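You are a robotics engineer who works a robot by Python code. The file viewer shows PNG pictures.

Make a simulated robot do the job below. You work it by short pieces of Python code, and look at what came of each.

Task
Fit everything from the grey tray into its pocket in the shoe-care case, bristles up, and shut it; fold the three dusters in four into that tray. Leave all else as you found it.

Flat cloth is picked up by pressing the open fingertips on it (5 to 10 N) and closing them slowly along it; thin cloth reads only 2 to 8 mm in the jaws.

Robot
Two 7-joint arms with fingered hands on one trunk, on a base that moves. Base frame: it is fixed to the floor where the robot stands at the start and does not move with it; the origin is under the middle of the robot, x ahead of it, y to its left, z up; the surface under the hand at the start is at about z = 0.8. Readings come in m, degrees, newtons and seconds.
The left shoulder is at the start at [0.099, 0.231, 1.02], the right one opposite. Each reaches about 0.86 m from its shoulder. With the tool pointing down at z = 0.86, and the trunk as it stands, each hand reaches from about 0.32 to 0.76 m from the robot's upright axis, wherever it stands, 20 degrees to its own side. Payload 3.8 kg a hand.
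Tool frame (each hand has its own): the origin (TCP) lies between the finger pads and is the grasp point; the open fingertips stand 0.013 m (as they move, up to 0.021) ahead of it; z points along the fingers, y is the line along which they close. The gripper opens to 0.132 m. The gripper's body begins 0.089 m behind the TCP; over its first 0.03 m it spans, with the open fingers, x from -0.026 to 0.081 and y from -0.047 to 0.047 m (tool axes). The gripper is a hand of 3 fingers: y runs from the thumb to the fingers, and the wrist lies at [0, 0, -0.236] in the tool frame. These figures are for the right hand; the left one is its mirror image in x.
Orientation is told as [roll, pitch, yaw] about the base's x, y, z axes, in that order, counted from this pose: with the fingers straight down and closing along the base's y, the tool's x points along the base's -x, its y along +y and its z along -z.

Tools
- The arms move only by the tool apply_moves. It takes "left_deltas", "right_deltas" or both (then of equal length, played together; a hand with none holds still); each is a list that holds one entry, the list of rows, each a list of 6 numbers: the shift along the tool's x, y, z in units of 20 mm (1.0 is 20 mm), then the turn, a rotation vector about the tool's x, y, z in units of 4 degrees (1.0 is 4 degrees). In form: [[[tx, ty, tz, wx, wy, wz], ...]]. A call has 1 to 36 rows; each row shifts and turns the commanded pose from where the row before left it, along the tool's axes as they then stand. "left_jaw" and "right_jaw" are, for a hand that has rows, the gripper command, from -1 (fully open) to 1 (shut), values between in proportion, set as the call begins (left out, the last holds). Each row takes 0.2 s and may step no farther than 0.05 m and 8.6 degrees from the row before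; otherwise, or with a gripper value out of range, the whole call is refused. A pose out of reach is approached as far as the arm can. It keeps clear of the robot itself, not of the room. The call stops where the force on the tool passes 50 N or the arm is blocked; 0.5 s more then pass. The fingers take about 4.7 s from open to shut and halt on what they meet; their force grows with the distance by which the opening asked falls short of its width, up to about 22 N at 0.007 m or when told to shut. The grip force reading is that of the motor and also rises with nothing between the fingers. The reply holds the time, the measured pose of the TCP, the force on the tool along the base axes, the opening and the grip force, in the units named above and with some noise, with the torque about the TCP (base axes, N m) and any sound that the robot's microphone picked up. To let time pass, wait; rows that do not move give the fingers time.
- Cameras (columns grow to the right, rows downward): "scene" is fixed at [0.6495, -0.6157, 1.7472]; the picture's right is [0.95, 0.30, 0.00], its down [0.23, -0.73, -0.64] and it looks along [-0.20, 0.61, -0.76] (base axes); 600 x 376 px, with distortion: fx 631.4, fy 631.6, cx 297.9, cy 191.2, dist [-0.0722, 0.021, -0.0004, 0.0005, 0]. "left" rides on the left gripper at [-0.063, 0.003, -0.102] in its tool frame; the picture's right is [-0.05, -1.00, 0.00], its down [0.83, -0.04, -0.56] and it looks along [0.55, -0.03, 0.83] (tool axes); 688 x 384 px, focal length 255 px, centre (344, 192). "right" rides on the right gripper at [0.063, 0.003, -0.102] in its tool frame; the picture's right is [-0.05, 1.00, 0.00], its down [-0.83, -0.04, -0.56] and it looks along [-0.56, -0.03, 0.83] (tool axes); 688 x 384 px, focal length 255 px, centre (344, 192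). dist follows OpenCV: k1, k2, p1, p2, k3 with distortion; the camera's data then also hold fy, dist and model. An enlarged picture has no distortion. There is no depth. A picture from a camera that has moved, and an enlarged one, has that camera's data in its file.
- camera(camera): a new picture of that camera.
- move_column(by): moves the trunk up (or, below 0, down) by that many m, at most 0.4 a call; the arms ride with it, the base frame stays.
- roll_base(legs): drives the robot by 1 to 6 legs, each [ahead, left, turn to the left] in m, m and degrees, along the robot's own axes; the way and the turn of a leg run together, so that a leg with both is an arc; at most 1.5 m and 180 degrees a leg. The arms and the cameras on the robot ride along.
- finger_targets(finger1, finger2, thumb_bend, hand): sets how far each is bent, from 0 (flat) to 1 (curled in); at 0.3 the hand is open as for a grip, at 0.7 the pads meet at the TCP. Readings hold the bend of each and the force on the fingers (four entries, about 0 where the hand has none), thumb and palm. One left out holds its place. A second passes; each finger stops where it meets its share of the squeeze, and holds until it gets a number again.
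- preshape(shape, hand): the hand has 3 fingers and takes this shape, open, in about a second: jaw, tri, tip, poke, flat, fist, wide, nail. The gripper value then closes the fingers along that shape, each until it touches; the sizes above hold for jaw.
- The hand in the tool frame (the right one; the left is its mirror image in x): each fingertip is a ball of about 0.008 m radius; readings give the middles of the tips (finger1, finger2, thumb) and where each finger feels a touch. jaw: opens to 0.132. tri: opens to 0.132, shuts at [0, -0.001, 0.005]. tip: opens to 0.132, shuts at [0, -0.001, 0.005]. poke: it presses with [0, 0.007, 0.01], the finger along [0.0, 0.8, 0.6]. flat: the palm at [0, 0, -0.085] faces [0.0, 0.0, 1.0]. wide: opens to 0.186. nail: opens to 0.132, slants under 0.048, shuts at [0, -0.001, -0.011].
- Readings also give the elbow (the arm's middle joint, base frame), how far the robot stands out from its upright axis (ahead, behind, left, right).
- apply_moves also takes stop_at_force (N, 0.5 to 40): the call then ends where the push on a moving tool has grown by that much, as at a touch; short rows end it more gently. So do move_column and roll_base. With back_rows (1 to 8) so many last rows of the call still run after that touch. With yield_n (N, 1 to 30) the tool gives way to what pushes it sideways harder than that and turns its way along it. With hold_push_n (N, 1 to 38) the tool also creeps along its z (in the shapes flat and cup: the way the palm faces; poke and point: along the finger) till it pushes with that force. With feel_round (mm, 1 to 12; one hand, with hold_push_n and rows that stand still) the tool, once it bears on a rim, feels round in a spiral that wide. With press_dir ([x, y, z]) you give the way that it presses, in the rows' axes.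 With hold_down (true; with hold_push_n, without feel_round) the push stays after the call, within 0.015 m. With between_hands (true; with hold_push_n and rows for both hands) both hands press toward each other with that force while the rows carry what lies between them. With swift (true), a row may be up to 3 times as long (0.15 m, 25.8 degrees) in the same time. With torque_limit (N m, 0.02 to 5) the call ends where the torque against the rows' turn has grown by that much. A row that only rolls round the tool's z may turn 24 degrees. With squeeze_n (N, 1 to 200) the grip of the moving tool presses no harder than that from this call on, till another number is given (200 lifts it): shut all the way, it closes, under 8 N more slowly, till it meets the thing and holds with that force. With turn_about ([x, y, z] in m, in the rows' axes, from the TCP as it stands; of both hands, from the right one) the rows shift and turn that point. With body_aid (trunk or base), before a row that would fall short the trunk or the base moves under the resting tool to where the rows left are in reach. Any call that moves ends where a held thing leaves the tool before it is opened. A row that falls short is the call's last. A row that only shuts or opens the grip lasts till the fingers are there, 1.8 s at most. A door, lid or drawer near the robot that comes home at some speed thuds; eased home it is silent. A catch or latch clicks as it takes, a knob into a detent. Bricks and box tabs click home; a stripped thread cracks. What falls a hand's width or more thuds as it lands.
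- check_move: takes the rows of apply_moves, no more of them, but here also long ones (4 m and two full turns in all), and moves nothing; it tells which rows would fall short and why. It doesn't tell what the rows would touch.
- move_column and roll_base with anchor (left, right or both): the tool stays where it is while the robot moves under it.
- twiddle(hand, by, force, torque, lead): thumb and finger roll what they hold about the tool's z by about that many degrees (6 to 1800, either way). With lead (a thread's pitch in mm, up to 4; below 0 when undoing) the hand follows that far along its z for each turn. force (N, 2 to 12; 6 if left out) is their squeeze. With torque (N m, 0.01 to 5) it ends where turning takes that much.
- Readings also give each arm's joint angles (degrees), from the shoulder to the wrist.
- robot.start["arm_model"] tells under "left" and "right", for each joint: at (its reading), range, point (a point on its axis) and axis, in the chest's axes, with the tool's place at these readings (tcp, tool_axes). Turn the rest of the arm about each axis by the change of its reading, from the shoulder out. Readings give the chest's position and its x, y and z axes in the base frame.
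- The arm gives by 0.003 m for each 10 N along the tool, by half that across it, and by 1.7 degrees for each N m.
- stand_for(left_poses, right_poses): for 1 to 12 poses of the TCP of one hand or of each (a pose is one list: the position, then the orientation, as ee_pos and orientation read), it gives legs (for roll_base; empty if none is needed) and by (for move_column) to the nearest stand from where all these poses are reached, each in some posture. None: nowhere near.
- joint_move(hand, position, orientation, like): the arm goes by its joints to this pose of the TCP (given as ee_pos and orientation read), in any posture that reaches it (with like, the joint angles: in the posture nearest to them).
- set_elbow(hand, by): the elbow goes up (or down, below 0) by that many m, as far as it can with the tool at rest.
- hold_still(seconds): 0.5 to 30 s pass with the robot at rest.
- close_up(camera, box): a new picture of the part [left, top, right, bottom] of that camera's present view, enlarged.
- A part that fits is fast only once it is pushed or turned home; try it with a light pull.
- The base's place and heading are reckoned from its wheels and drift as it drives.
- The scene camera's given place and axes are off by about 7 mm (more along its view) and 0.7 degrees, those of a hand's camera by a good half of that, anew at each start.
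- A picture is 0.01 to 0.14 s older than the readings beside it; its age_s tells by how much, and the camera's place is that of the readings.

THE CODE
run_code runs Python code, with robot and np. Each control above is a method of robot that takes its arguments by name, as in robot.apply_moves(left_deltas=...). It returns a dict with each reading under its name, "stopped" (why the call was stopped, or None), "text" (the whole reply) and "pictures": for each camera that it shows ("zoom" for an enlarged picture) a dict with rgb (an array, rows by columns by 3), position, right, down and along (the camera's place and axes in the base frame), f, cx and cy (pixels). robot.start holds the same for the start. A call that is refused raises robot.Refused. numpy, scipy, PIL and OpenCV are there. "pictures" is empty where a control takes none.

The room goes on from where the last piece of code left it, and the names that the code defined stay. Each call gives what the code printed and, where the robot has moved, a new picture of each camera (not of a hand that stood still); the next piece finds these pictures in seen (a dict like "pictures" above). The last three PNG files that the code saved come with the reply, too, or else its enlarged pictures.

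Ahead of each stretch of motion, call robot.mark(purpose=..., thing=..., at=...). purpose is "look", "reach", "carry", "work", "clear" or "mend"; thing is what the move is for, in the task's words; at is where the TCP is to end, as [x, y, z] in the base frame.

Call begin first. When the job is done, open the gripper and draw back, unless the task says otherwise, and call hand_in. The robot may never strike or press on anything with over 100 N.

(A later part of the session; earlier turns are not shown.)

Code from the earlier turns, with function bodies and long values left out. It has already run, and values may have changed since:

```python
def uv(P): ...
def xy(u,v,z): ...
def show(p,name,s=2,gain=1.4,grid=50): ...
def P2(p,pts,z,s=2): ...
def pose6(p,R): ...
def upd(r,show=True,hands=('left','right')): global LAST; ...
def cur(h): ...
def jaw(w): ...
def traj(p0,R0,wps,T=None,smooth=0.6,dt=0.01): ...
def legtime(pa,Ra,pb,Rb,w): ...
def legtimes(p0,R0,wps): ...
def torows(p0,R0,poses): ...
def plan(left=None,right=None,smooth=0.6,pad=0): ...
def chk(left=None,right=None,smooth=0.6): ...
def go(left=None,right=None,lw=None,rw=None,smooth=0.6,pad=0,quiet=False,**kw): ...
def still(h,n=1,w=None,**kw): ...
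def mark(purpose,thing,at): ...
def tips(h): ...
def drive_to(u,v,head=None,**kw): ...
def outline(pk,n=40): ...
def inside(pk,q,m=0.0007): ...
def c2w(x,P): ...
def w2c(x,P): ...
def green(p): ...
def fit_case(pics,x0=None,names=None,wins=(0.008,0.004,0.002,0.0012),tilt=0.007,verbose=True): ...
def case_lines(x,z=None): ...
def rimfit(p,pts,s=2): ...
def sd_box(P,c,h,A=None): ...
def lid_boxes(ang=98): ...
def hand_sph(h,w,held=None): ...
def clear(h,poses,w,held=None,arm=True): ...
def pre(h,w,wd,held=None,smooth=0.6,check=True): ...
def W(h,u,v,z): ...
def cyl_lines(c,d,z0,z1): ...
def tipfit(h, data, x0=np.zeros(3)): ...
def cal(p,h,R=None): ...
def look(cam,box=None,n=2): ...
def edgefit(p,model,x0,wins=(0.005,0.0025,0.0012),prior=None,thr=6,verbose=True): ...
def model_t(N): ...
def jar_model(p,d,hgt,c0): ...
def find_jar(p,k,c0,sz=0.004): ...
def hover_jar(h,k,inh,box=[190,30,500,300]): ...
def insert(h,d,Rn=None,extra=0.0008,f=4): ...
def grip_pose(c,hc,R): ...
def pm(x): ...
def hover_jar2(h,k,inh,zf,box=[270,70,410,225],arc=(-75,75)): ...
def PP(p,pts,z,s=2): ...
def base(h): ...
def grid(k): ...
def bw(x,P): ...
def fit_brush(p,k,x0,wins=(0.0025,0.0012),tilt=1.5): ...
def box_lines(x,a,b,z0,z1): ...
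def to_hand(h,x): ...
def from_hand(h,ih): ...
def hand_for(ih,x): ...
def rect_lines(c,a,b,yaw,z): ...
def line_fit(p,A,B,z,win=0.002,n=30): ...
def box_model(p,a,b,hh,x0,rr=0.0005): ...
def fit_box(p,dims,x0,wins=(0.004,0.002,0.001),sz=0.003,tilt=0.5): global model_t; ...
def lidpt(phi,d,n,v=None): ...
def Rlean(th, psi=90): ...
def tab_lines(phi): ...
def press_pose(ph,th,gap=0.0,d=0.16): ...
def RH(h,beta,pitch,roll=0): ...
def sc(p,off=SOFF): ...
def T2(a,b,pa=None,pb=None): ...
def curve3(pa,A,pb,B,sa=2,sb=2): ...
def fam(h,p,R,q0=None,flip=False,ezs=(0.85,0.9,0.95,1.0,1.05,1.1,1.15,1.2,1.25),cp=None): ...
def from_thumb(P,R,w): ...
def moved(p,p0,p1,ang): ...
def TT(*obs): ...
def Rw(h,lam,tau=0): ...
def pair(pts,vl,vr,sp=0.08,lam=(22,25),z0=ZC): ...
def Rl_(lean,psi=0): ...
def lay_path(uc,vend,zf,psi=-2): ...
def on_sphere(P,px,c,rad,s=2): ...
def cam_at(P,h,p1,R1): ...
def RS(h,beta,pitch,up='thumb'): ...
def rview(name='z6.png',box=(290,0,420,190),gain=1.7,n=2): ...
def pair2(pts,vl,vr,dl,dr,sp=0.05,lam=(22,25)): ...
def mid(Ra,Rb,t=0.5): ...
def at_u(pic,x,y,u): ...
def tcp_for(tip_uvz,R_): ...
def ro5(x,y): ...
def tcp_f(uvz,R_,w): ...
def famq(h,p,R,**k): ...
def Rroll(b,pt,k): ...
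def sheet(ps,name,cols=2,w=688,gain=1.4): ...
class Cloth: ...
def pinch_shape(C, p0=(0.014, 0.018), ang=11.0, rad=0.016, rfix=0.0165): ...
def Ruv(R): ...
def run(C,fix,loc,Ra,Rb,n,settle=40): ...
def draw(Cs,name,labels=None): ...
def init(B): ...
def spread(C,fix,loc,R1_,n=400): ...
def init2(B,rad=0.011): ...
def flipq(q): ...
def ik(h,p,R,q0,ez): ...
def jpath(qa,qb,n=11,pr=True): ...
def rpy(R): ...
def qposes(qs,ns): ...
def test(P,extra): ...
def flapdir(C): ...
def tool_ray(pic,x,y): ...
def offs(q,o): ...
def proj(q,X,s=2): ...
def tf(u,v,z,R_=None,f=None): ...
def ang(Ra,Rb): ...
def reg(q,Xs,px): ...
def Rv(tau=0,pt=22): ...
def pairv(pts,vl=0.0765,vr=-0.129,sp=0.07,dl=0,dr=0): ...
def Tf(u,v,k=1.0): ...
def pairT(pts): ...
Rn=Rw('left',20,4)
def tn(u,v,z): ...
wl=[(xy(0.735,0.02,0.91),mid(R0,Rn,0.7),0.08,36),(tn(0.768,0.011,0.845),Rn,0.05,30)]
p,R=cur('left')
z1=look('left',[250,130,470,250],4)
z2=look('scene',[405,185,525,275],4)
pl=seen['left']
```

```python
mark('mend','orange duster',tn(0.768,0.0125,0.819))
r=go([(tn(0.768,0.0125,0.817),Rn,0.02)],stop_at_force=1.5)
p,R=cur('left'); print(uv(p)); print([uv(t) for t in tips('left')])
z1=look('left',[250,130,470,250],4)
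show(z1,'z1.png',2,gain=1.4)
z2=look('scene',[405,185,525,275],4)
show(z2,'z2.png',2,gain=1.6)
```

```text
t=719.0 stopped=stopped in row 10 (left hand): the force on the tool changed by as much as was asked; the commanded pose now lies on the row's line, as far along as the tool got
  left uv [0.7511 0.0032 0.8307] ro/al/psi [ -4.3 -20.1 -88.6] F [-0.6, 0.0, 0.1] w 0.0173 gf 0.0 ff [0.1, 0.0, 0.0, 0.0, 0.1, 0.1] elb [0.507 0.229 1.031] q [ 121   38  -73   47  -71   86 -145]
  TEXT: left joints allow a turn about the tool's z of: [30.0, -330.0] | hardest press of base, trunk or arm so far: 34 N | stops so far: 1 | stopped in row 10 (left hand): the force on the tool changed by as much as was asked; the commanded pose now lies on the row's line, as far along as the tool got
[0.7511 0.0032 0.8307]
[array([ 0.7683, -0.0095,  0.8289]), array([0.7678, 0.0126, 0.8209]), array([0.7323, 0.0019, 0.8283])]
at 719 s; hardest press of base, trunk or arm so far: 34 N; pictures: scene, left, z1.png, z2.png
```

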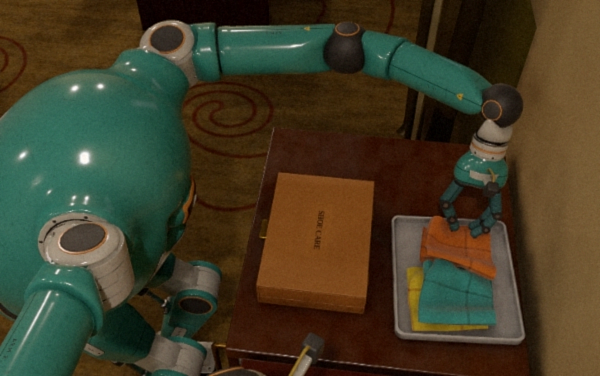

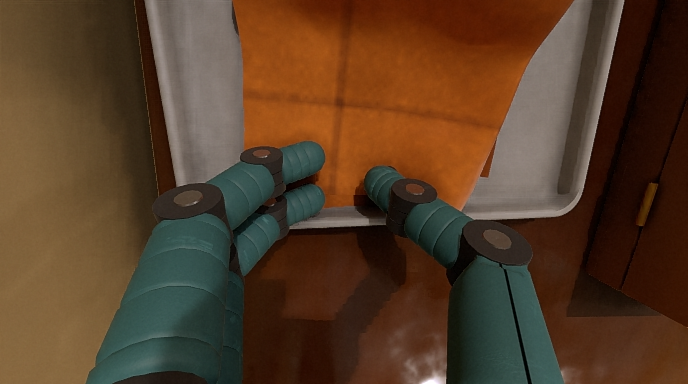

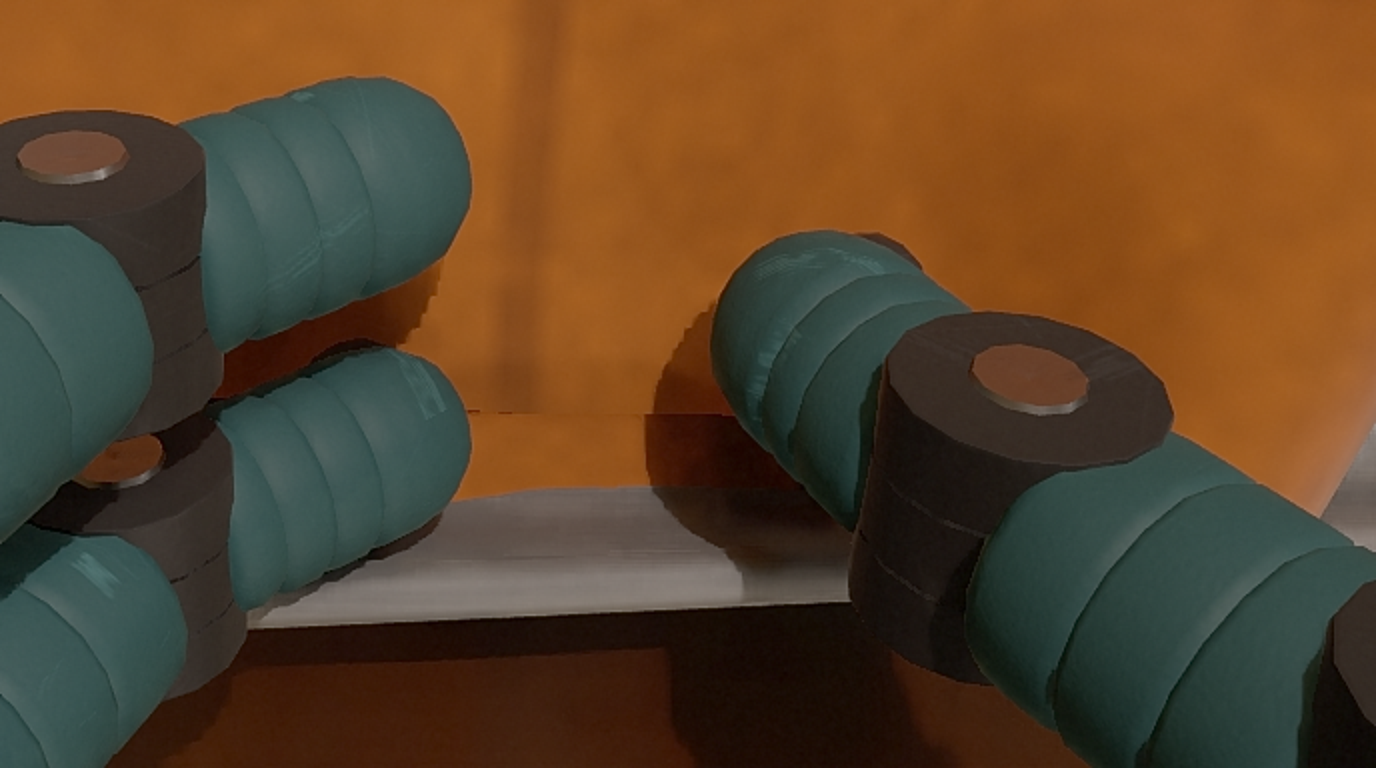

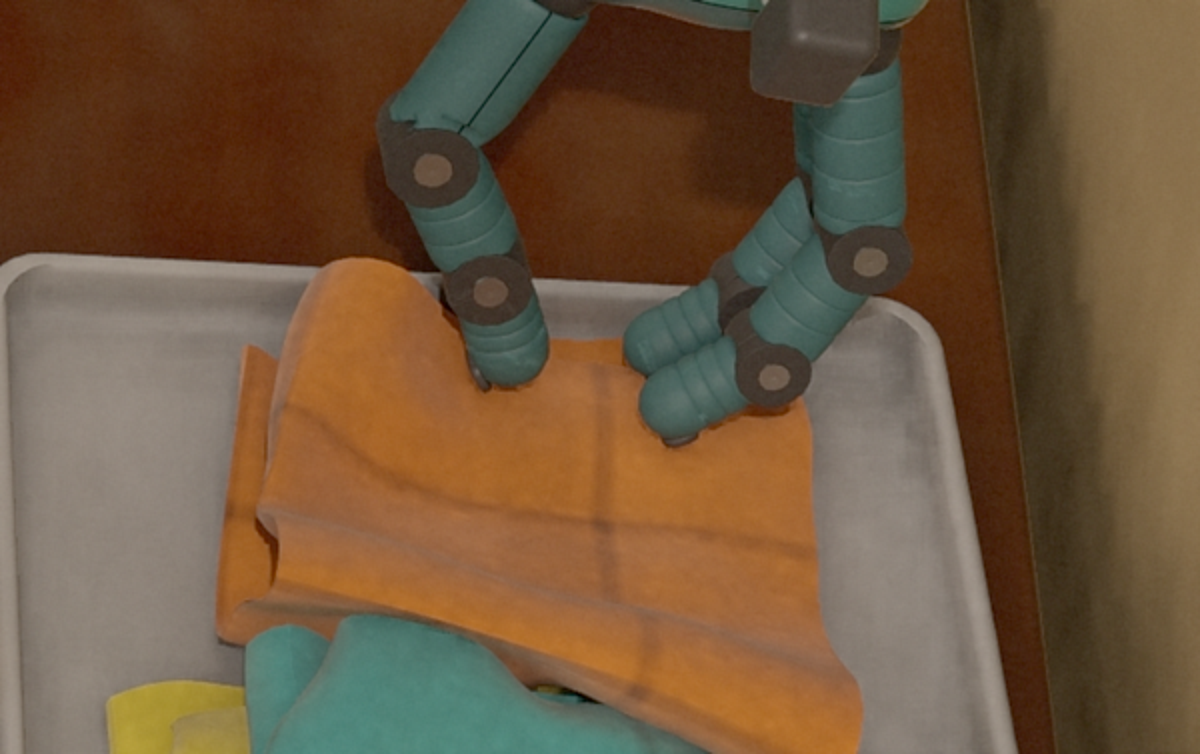

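```python
mark('mend','orange duster',tn(0.776,0.003,0.8215))
r=go([(tn(0.776,0.003,0.8212),Rn,0.012)],stop_at_force=5)
p,R=cur('left'); print(uv(p)); print([uv(t) for t in tips('left')])
z1=look('left',[250,130,470,250],4)
show(z1,'z1.png',2,gain=1.4)
z2=look('scene',[405,185,525,275],4)
show(z2,'z2.png',2,gain=1.6)
```

```text
t=721.5 stopped=None
  left uv [ 0.7593 -0.0069  0.8311] ro/al/psi [ -4.2 -20.  -88.5] F [-1.1, 0.3, -0.1] w 0.0174 gf 0.0 ff [0.1, 0.0, 0.1, 0.1, 0.0, 0.0] elb [0.508 0.208 1.031] q [ 122   35  -73   40  -71   86 -147]
  TEXT: left joints allow a turn about the tool's z of: [20.0, -330.0] | hardest press of base, trunk or arm so far: 34 N | stops so far: 1
[ 0.7593 -0.0069  0.8311]
[array([ 0.7766, -0.0195,  0.8293]), array([0.776 , 0.0026, 0.8214]), array([ 0.7405, -0.0082,  0.8287])]
at 721 s; hardest press of base, trunk or arm so far: 34 N; pictures: scene, left, z1.png, z2.png
```

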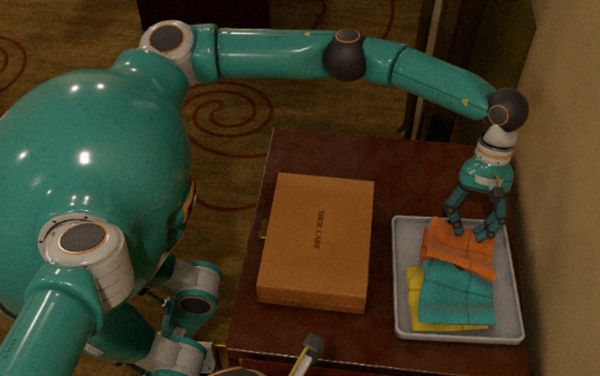

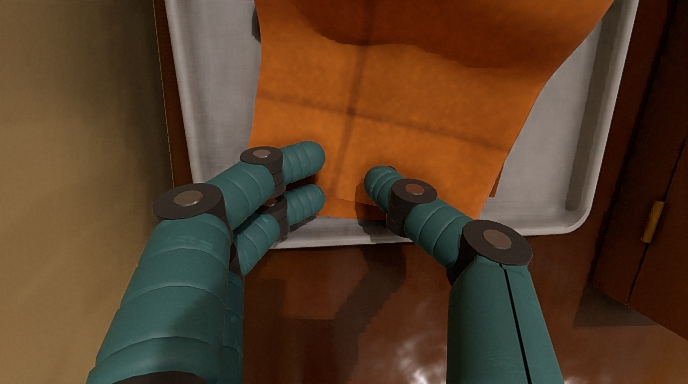

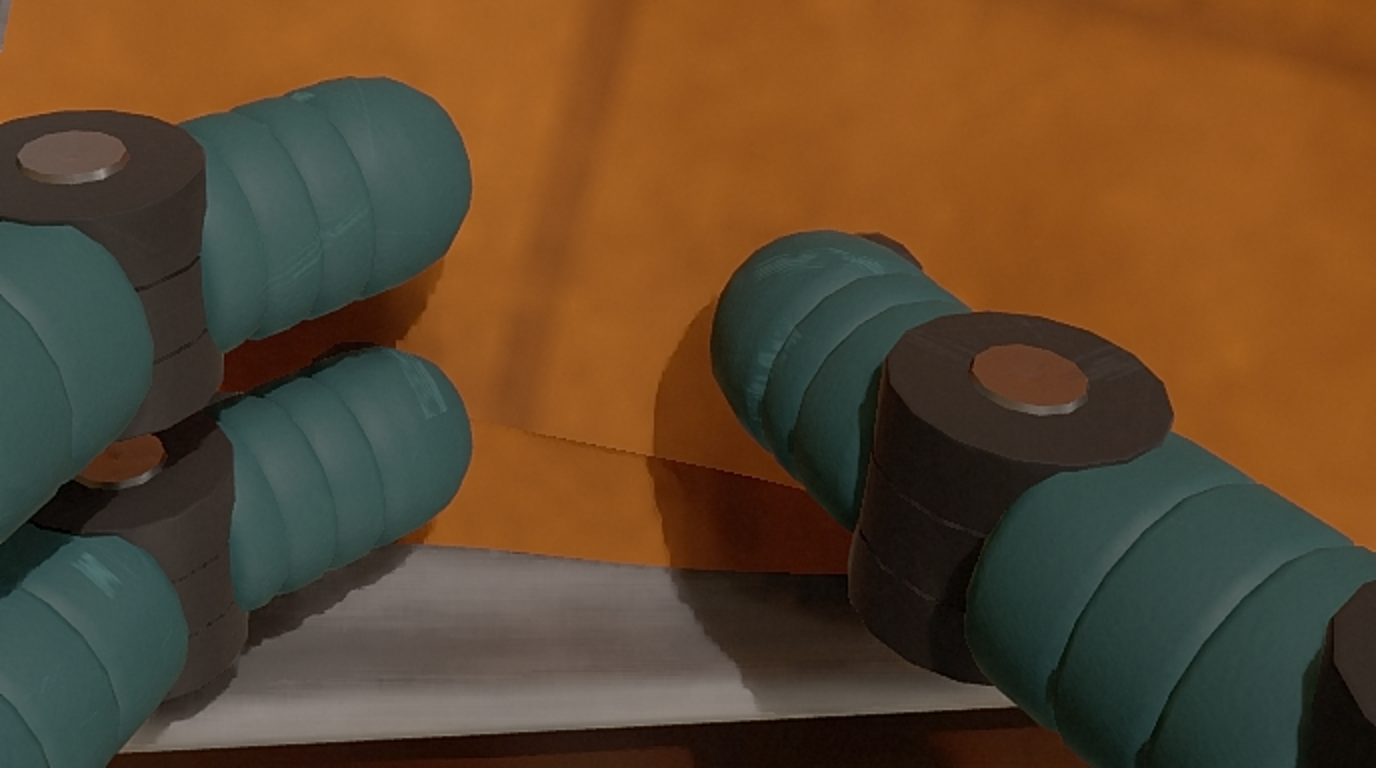

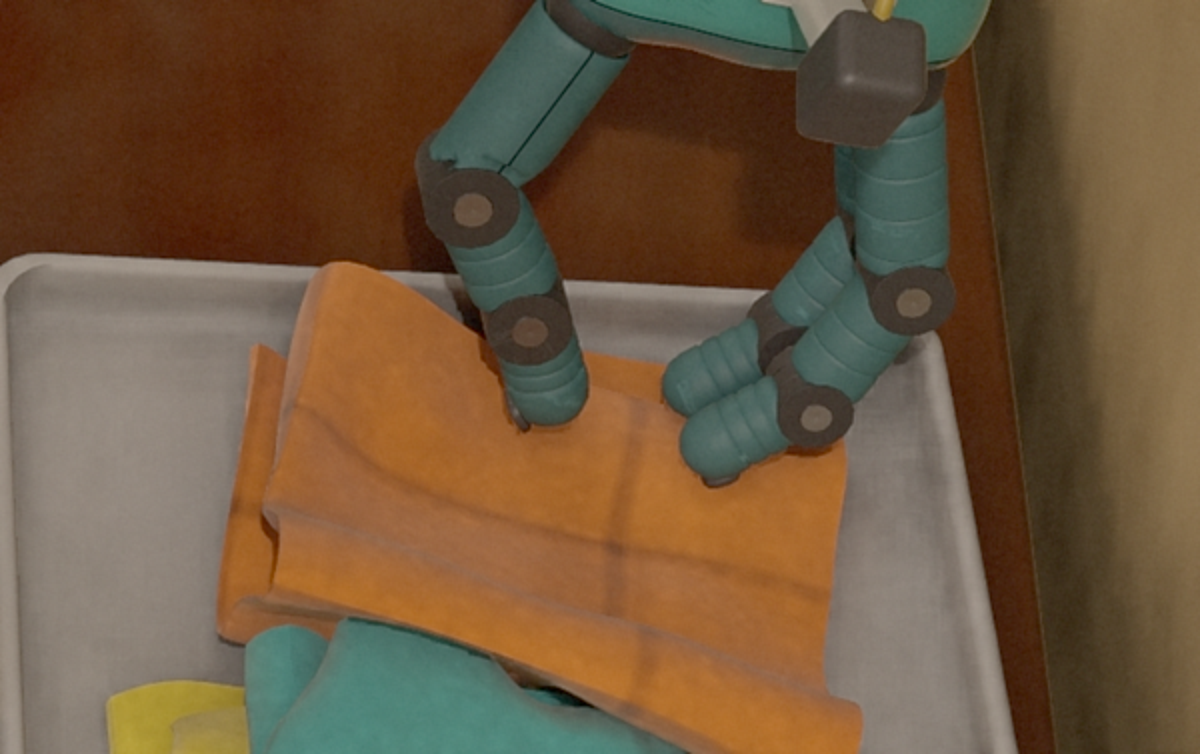

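```python
pu=uv(p)
wl2=[(xy(pu[0],pu[1]+0.002,0.86),Rn,0.04),(xy(0.745,0.02,0.93),Rn,0.10)]
cm=chk(wl2); print(cm['text'][:200])
if cm['text'].startswith('every row'):
    mark('clear','orange duster',wl2[-1][0])
    r=go(wl2)
    p,R=cur('left'); print(uv(p))
    z1=look('left',[230,60,470,230],4)
    show(z1,'z1.png',2,gain=1.4)
    z2=look('scene',[405,195,525,285],4)
    show(z2,'z2.png',2,gain=1.6)
```

```text
11 rows: every row is in reach
left fingertips at the last pose, as now bent (base frame): [[0.749, 0.144, 0.928], [0.744, 0.166, 0.92], [0.712, 0.149, 0.927]]
every row is in reach
left fingertips at the last pose, as now bent (base frame): [[0.749, 0.144, 0.928], [0.744, 0.166, 0.92], [0.712, 0.149, 0.927]]
t=723.9 stopped=None
  left uv [0.7453 0.0196 0.9297] ro/al/psi [ -4.4 -19.6 -88.5] F [-0.7, 0.0, -0.8] w 0.0173 gf 0.0 ff [0.0, 0.0, 0.1, 0.0, 0.0, 0.0] elb [0.5   0.227 1.081] q [ 130   40  -71   43  -69   96 -144]
  TEXT: left joints allow a turn about the tool's z of: [30.0, -320.0] | hardest press of base, trunk or arm so far: 34 N | stops so far: 1
[0.7453 0.0196 0.9297]
at 724 s; hardest press of base, trunk or arm so far: 34 N; pictures: scene, left, z1.png, z2.png
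```

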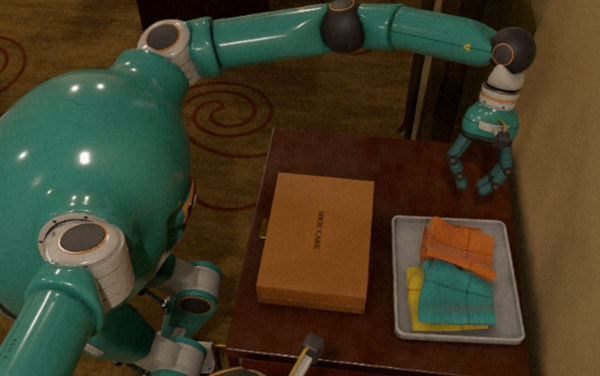

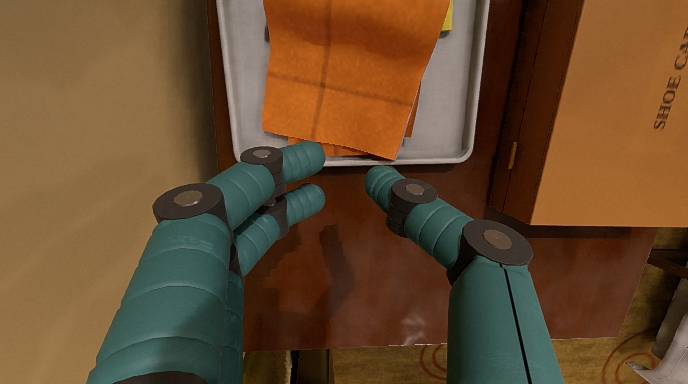

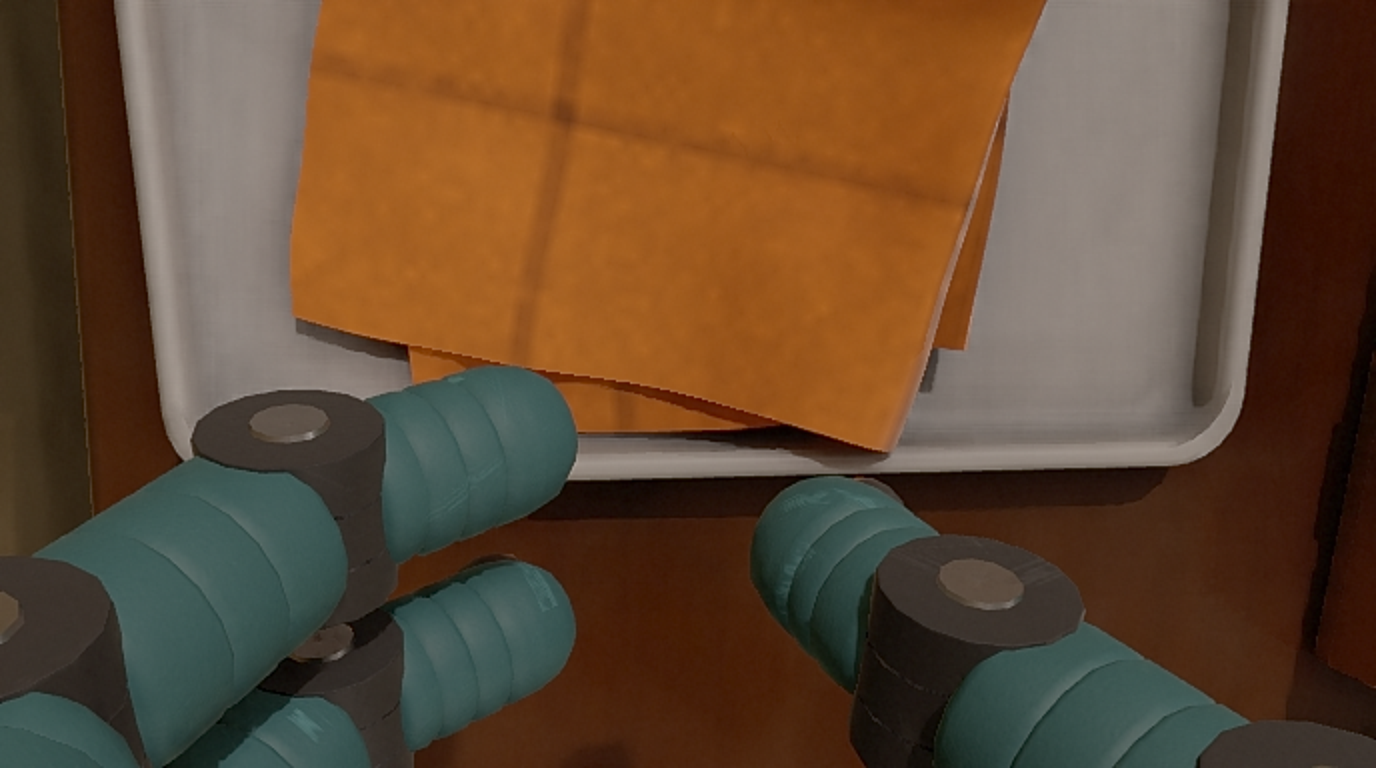

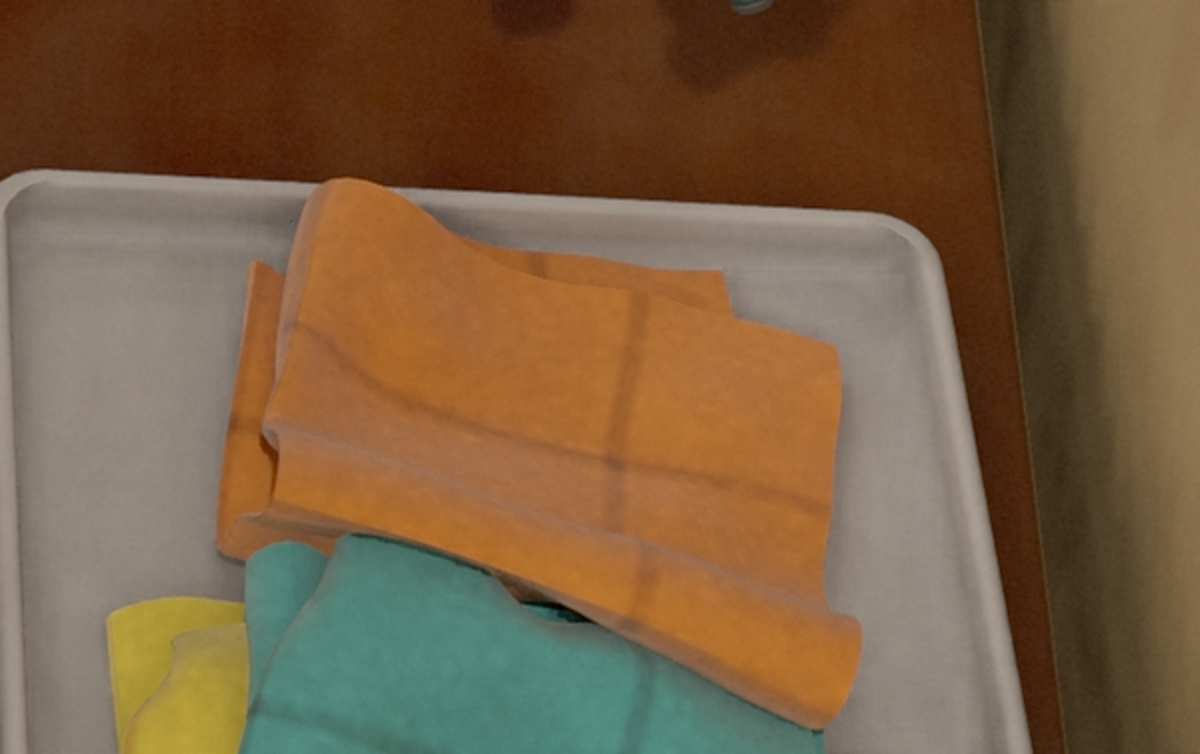

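```python
for zz in (0.812,0.816,0.82):
    print(zz,'left: top',np.round(P2(z1,[(296,318),(408,346),(966,348),(888,453)],zz),4).tolist())
    print(zz,'scene: top,third',np.round(P2(z2,[(837,347),(722,270),(733,318),(251,262)],zz),4).tolist())
```

```text
0.812 left: top [[0.8058, -0.0031, 0.812], [0.7847, 0.0011, 0.812], [0.6734, -0.0038, 0.812], [0.6874, 0.0181, 0.812]]
0.812 scene: top,third [[0.798, -0.0034, 0.812], [0.7741, 0.0148, 0.812], [0.7757, 0.0017, 0.812], [0.6698, 0.0037, 0.812]]
0.816 left: top [[0.8049, -0.0032, 0.816], [0.7842, 0.001, 0.816], [0.6748, -0.0039, 0.816], [0.6886, 0.0176, 0.816]]
0.816 scene: top,third [[0.7968, -0.0065, 0.816], [0.773, 0.0117, 0.816], [0.7746, -0.0014, 0.816], [0.6692, 0.0006, 0.816]]
0.82 left: top [[0.8041, -0.0033, 0.82], [0.7837, 0.0008, 0.82], [0.6763, -0.0039, 0.82], [0.6898, 0.0172, 0.82]]
0.82 scene: top,third [[0.7957, -0.0096, 0.82], [0.7719, 0.0085, 0.82], [0.7736, -0.0045, 0.82], [0.6686, -0.0025, 0.82]]
at 724 s; hardest press of base, trunk or arm so far: 34 N; pictures: none, as the robot has not moved
```

```python
cands=[[(xy(0.58,0.13,1.02),Rn,0.12)],[(xy(0.58,0.16,1.00),Rn,0.12)],[(xy(0.60,0.16,1.00),Rl_(35,1),0.12,36)]]
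ok=None
for c in cands:
    cm=chk(c); print(cm['text'][:160].replace('\n',' | '))
    if cm['text'].startswith('every row') and ok is None: ok=c
print(ok)
```

```text
13 rows: every row is in reach
left fingertips at the last pose, as now bent (base frame): [[0.566, 0.223, 1.018], [0.561, 0.245, 1.01], [0.529, 0.228, 1.017]]
every row is in reach | left fingertips at the last pose, as now bent (base frame): [[0.566, 0.223, 1.018], [0.561, 0.245, 1.01], [0.529, 0.228, 1.017]]
13 rows: every row is in reach
left fingertips at the last pose, as now bent (base frame): [[0.56, 0.252, 0.998], [0.556, 0.274, 0.99], [0.524, 0.257, 0.997]]
every row is in reach | left fingertips at the last pose, as now bent (base frame): [[0.56, 0.252, 0.998], [0.556, 0.274, 0.99], [0.524, 0.257, 0.997]]
16 rows: every row is in reach
left fingertips at the last pose, as now bent (base frame): [[0.571, 0.279, 0.986], [0.547, 0.274, 0.986], [0.565, 0.249, 1.007]]
every row is in reach | left fingertips at the last pose, as now bent (base frame): [[0.571, 0.279, 0.986], [0.547, 0.274, 0.986], [0.565, 0.249, 1.007]]
[(array([0.547 , 0.2326, 1.02  ]), array([[-0.1931,  0.9812, -0.0027],
       [ 0.9199,  0.1801, -0.3482],
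       [-0.3412, -0.0698, -0.9374]]), 0.12)]
at 724 s; hardest press of base, trunk or arm so far: 34 N; pictures: scene
```

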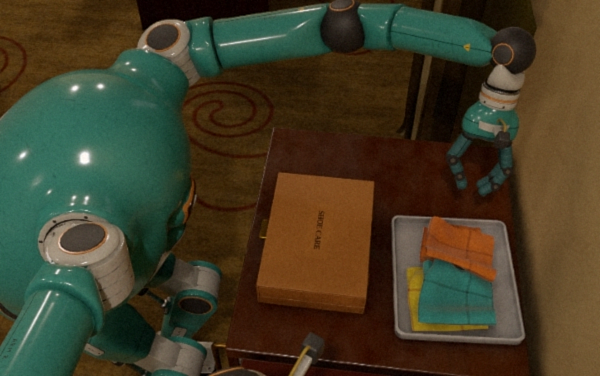

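```python
mark('clear','orange duster',ok[-1][0])
r=go(ok,lw=0.10)
p,R=cur('left'); print(uv(p))
z1=look('scene',[385,205,535,350],4); show(z1,'tray.png',2,gain=1.6)
z2=look('scene',[235,160,395,325],4); show(z2,'case.png',2,gain=1.6)
z3=look('scene',None,4); show(z3,'all.png',2,gain=1.6)
```

```text
t=726.9 stopped=None
  left uv [0.5795 0.1301 1.0195] ro/al/psi [ -4.3 -19.8 -88.4] F [-0.7, 0.1, -0.8] w 0.0963 gf 0.0 ff [0.0, 0.0, 0.0, 0.1, 0.1, 0.1] elb [0.407 0.404 1.114] q [ 130   76  -63   93  -56  100 -123]
  TEXT: left joints allow a turn about the tool's z of: [50.0, -310.0] | hardest press of base, trunk or arm so far: 34 N | stops so far: 1
[0.5795 0.1301 1.0195]
at 727 s; hardest press of base, trunk or arm so far: 34 N; pictures: scene, left, tray.png, case.png, all.png
```

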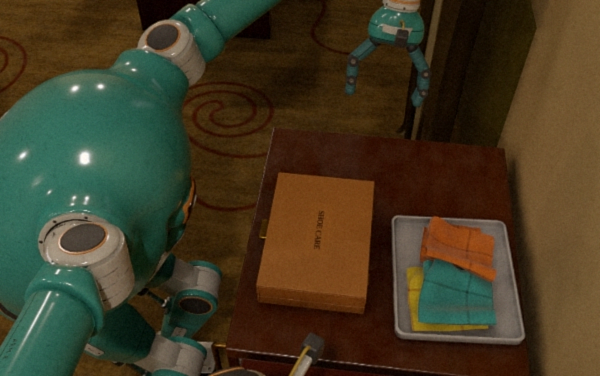

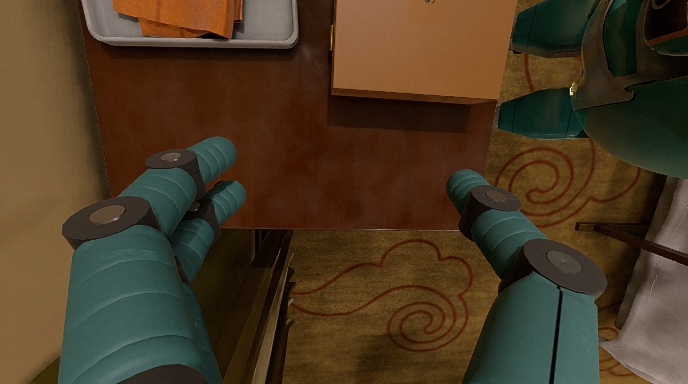

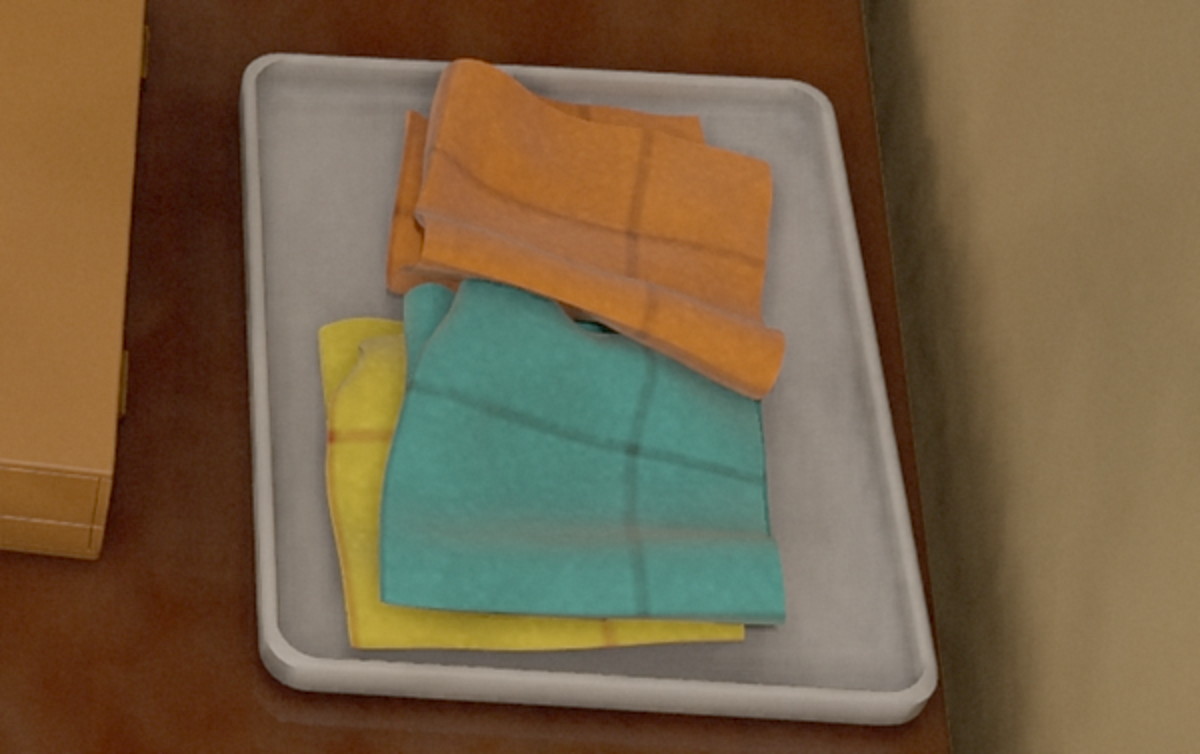

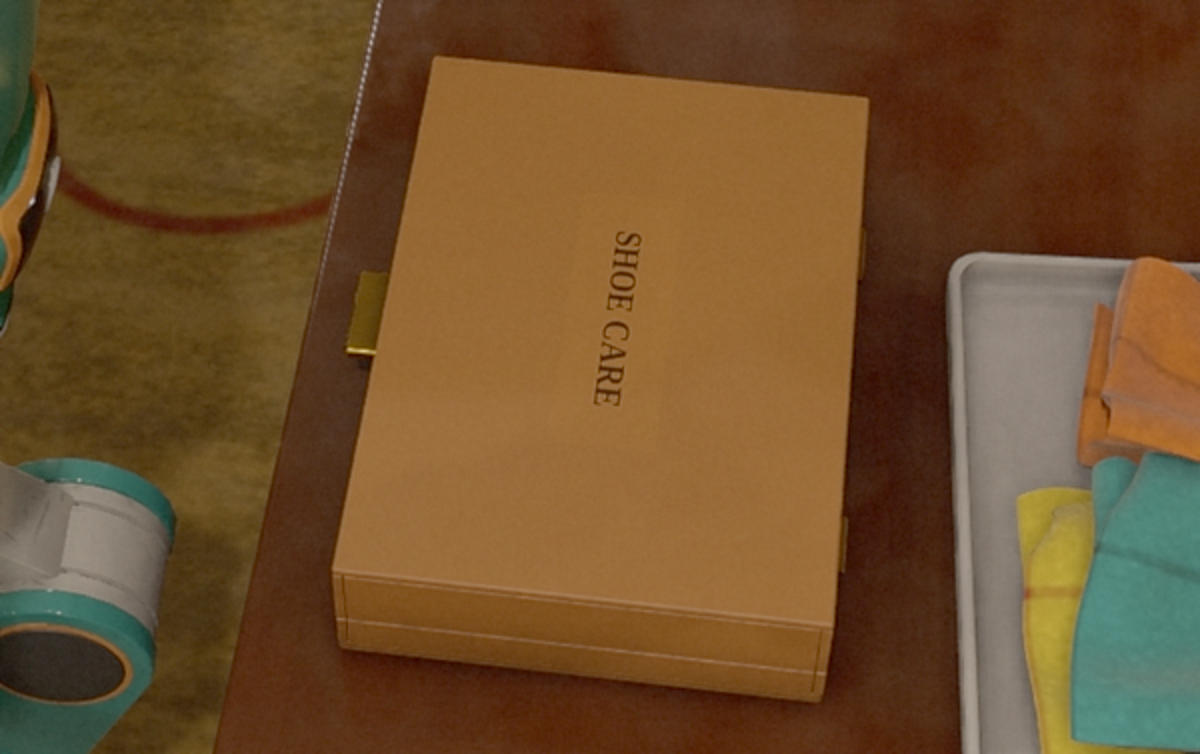

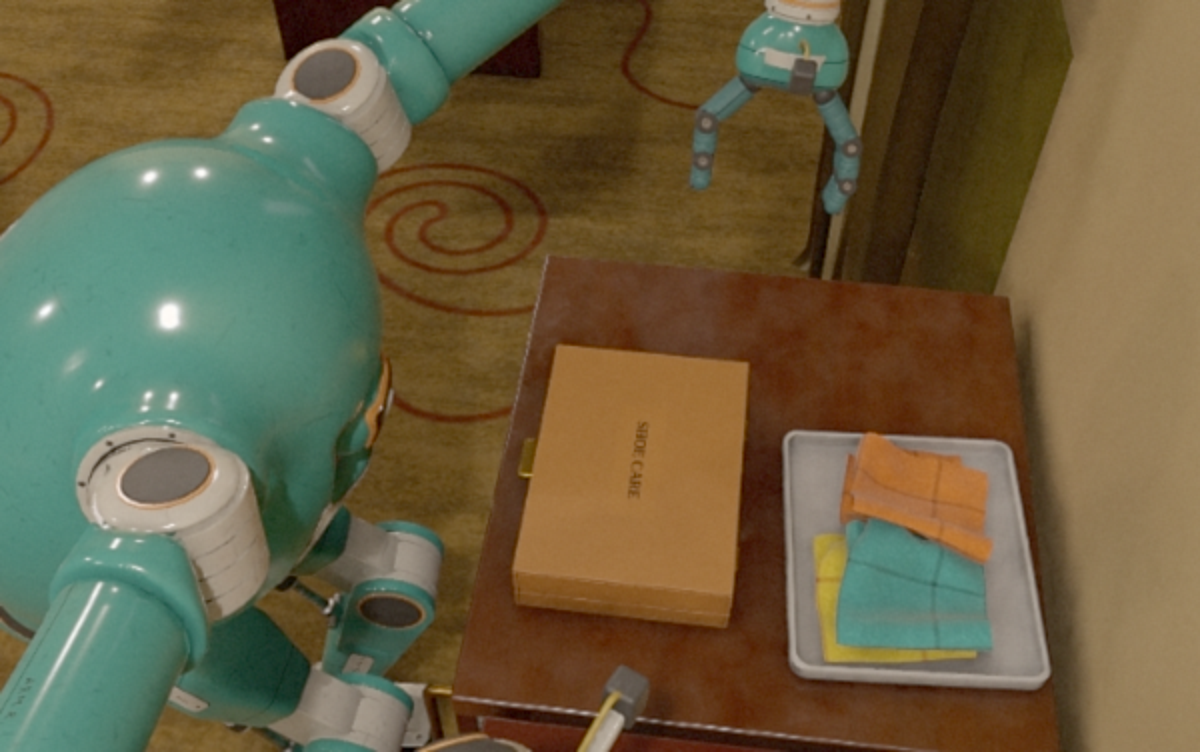

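Request:
hand_in()

```text
Handed in.
```

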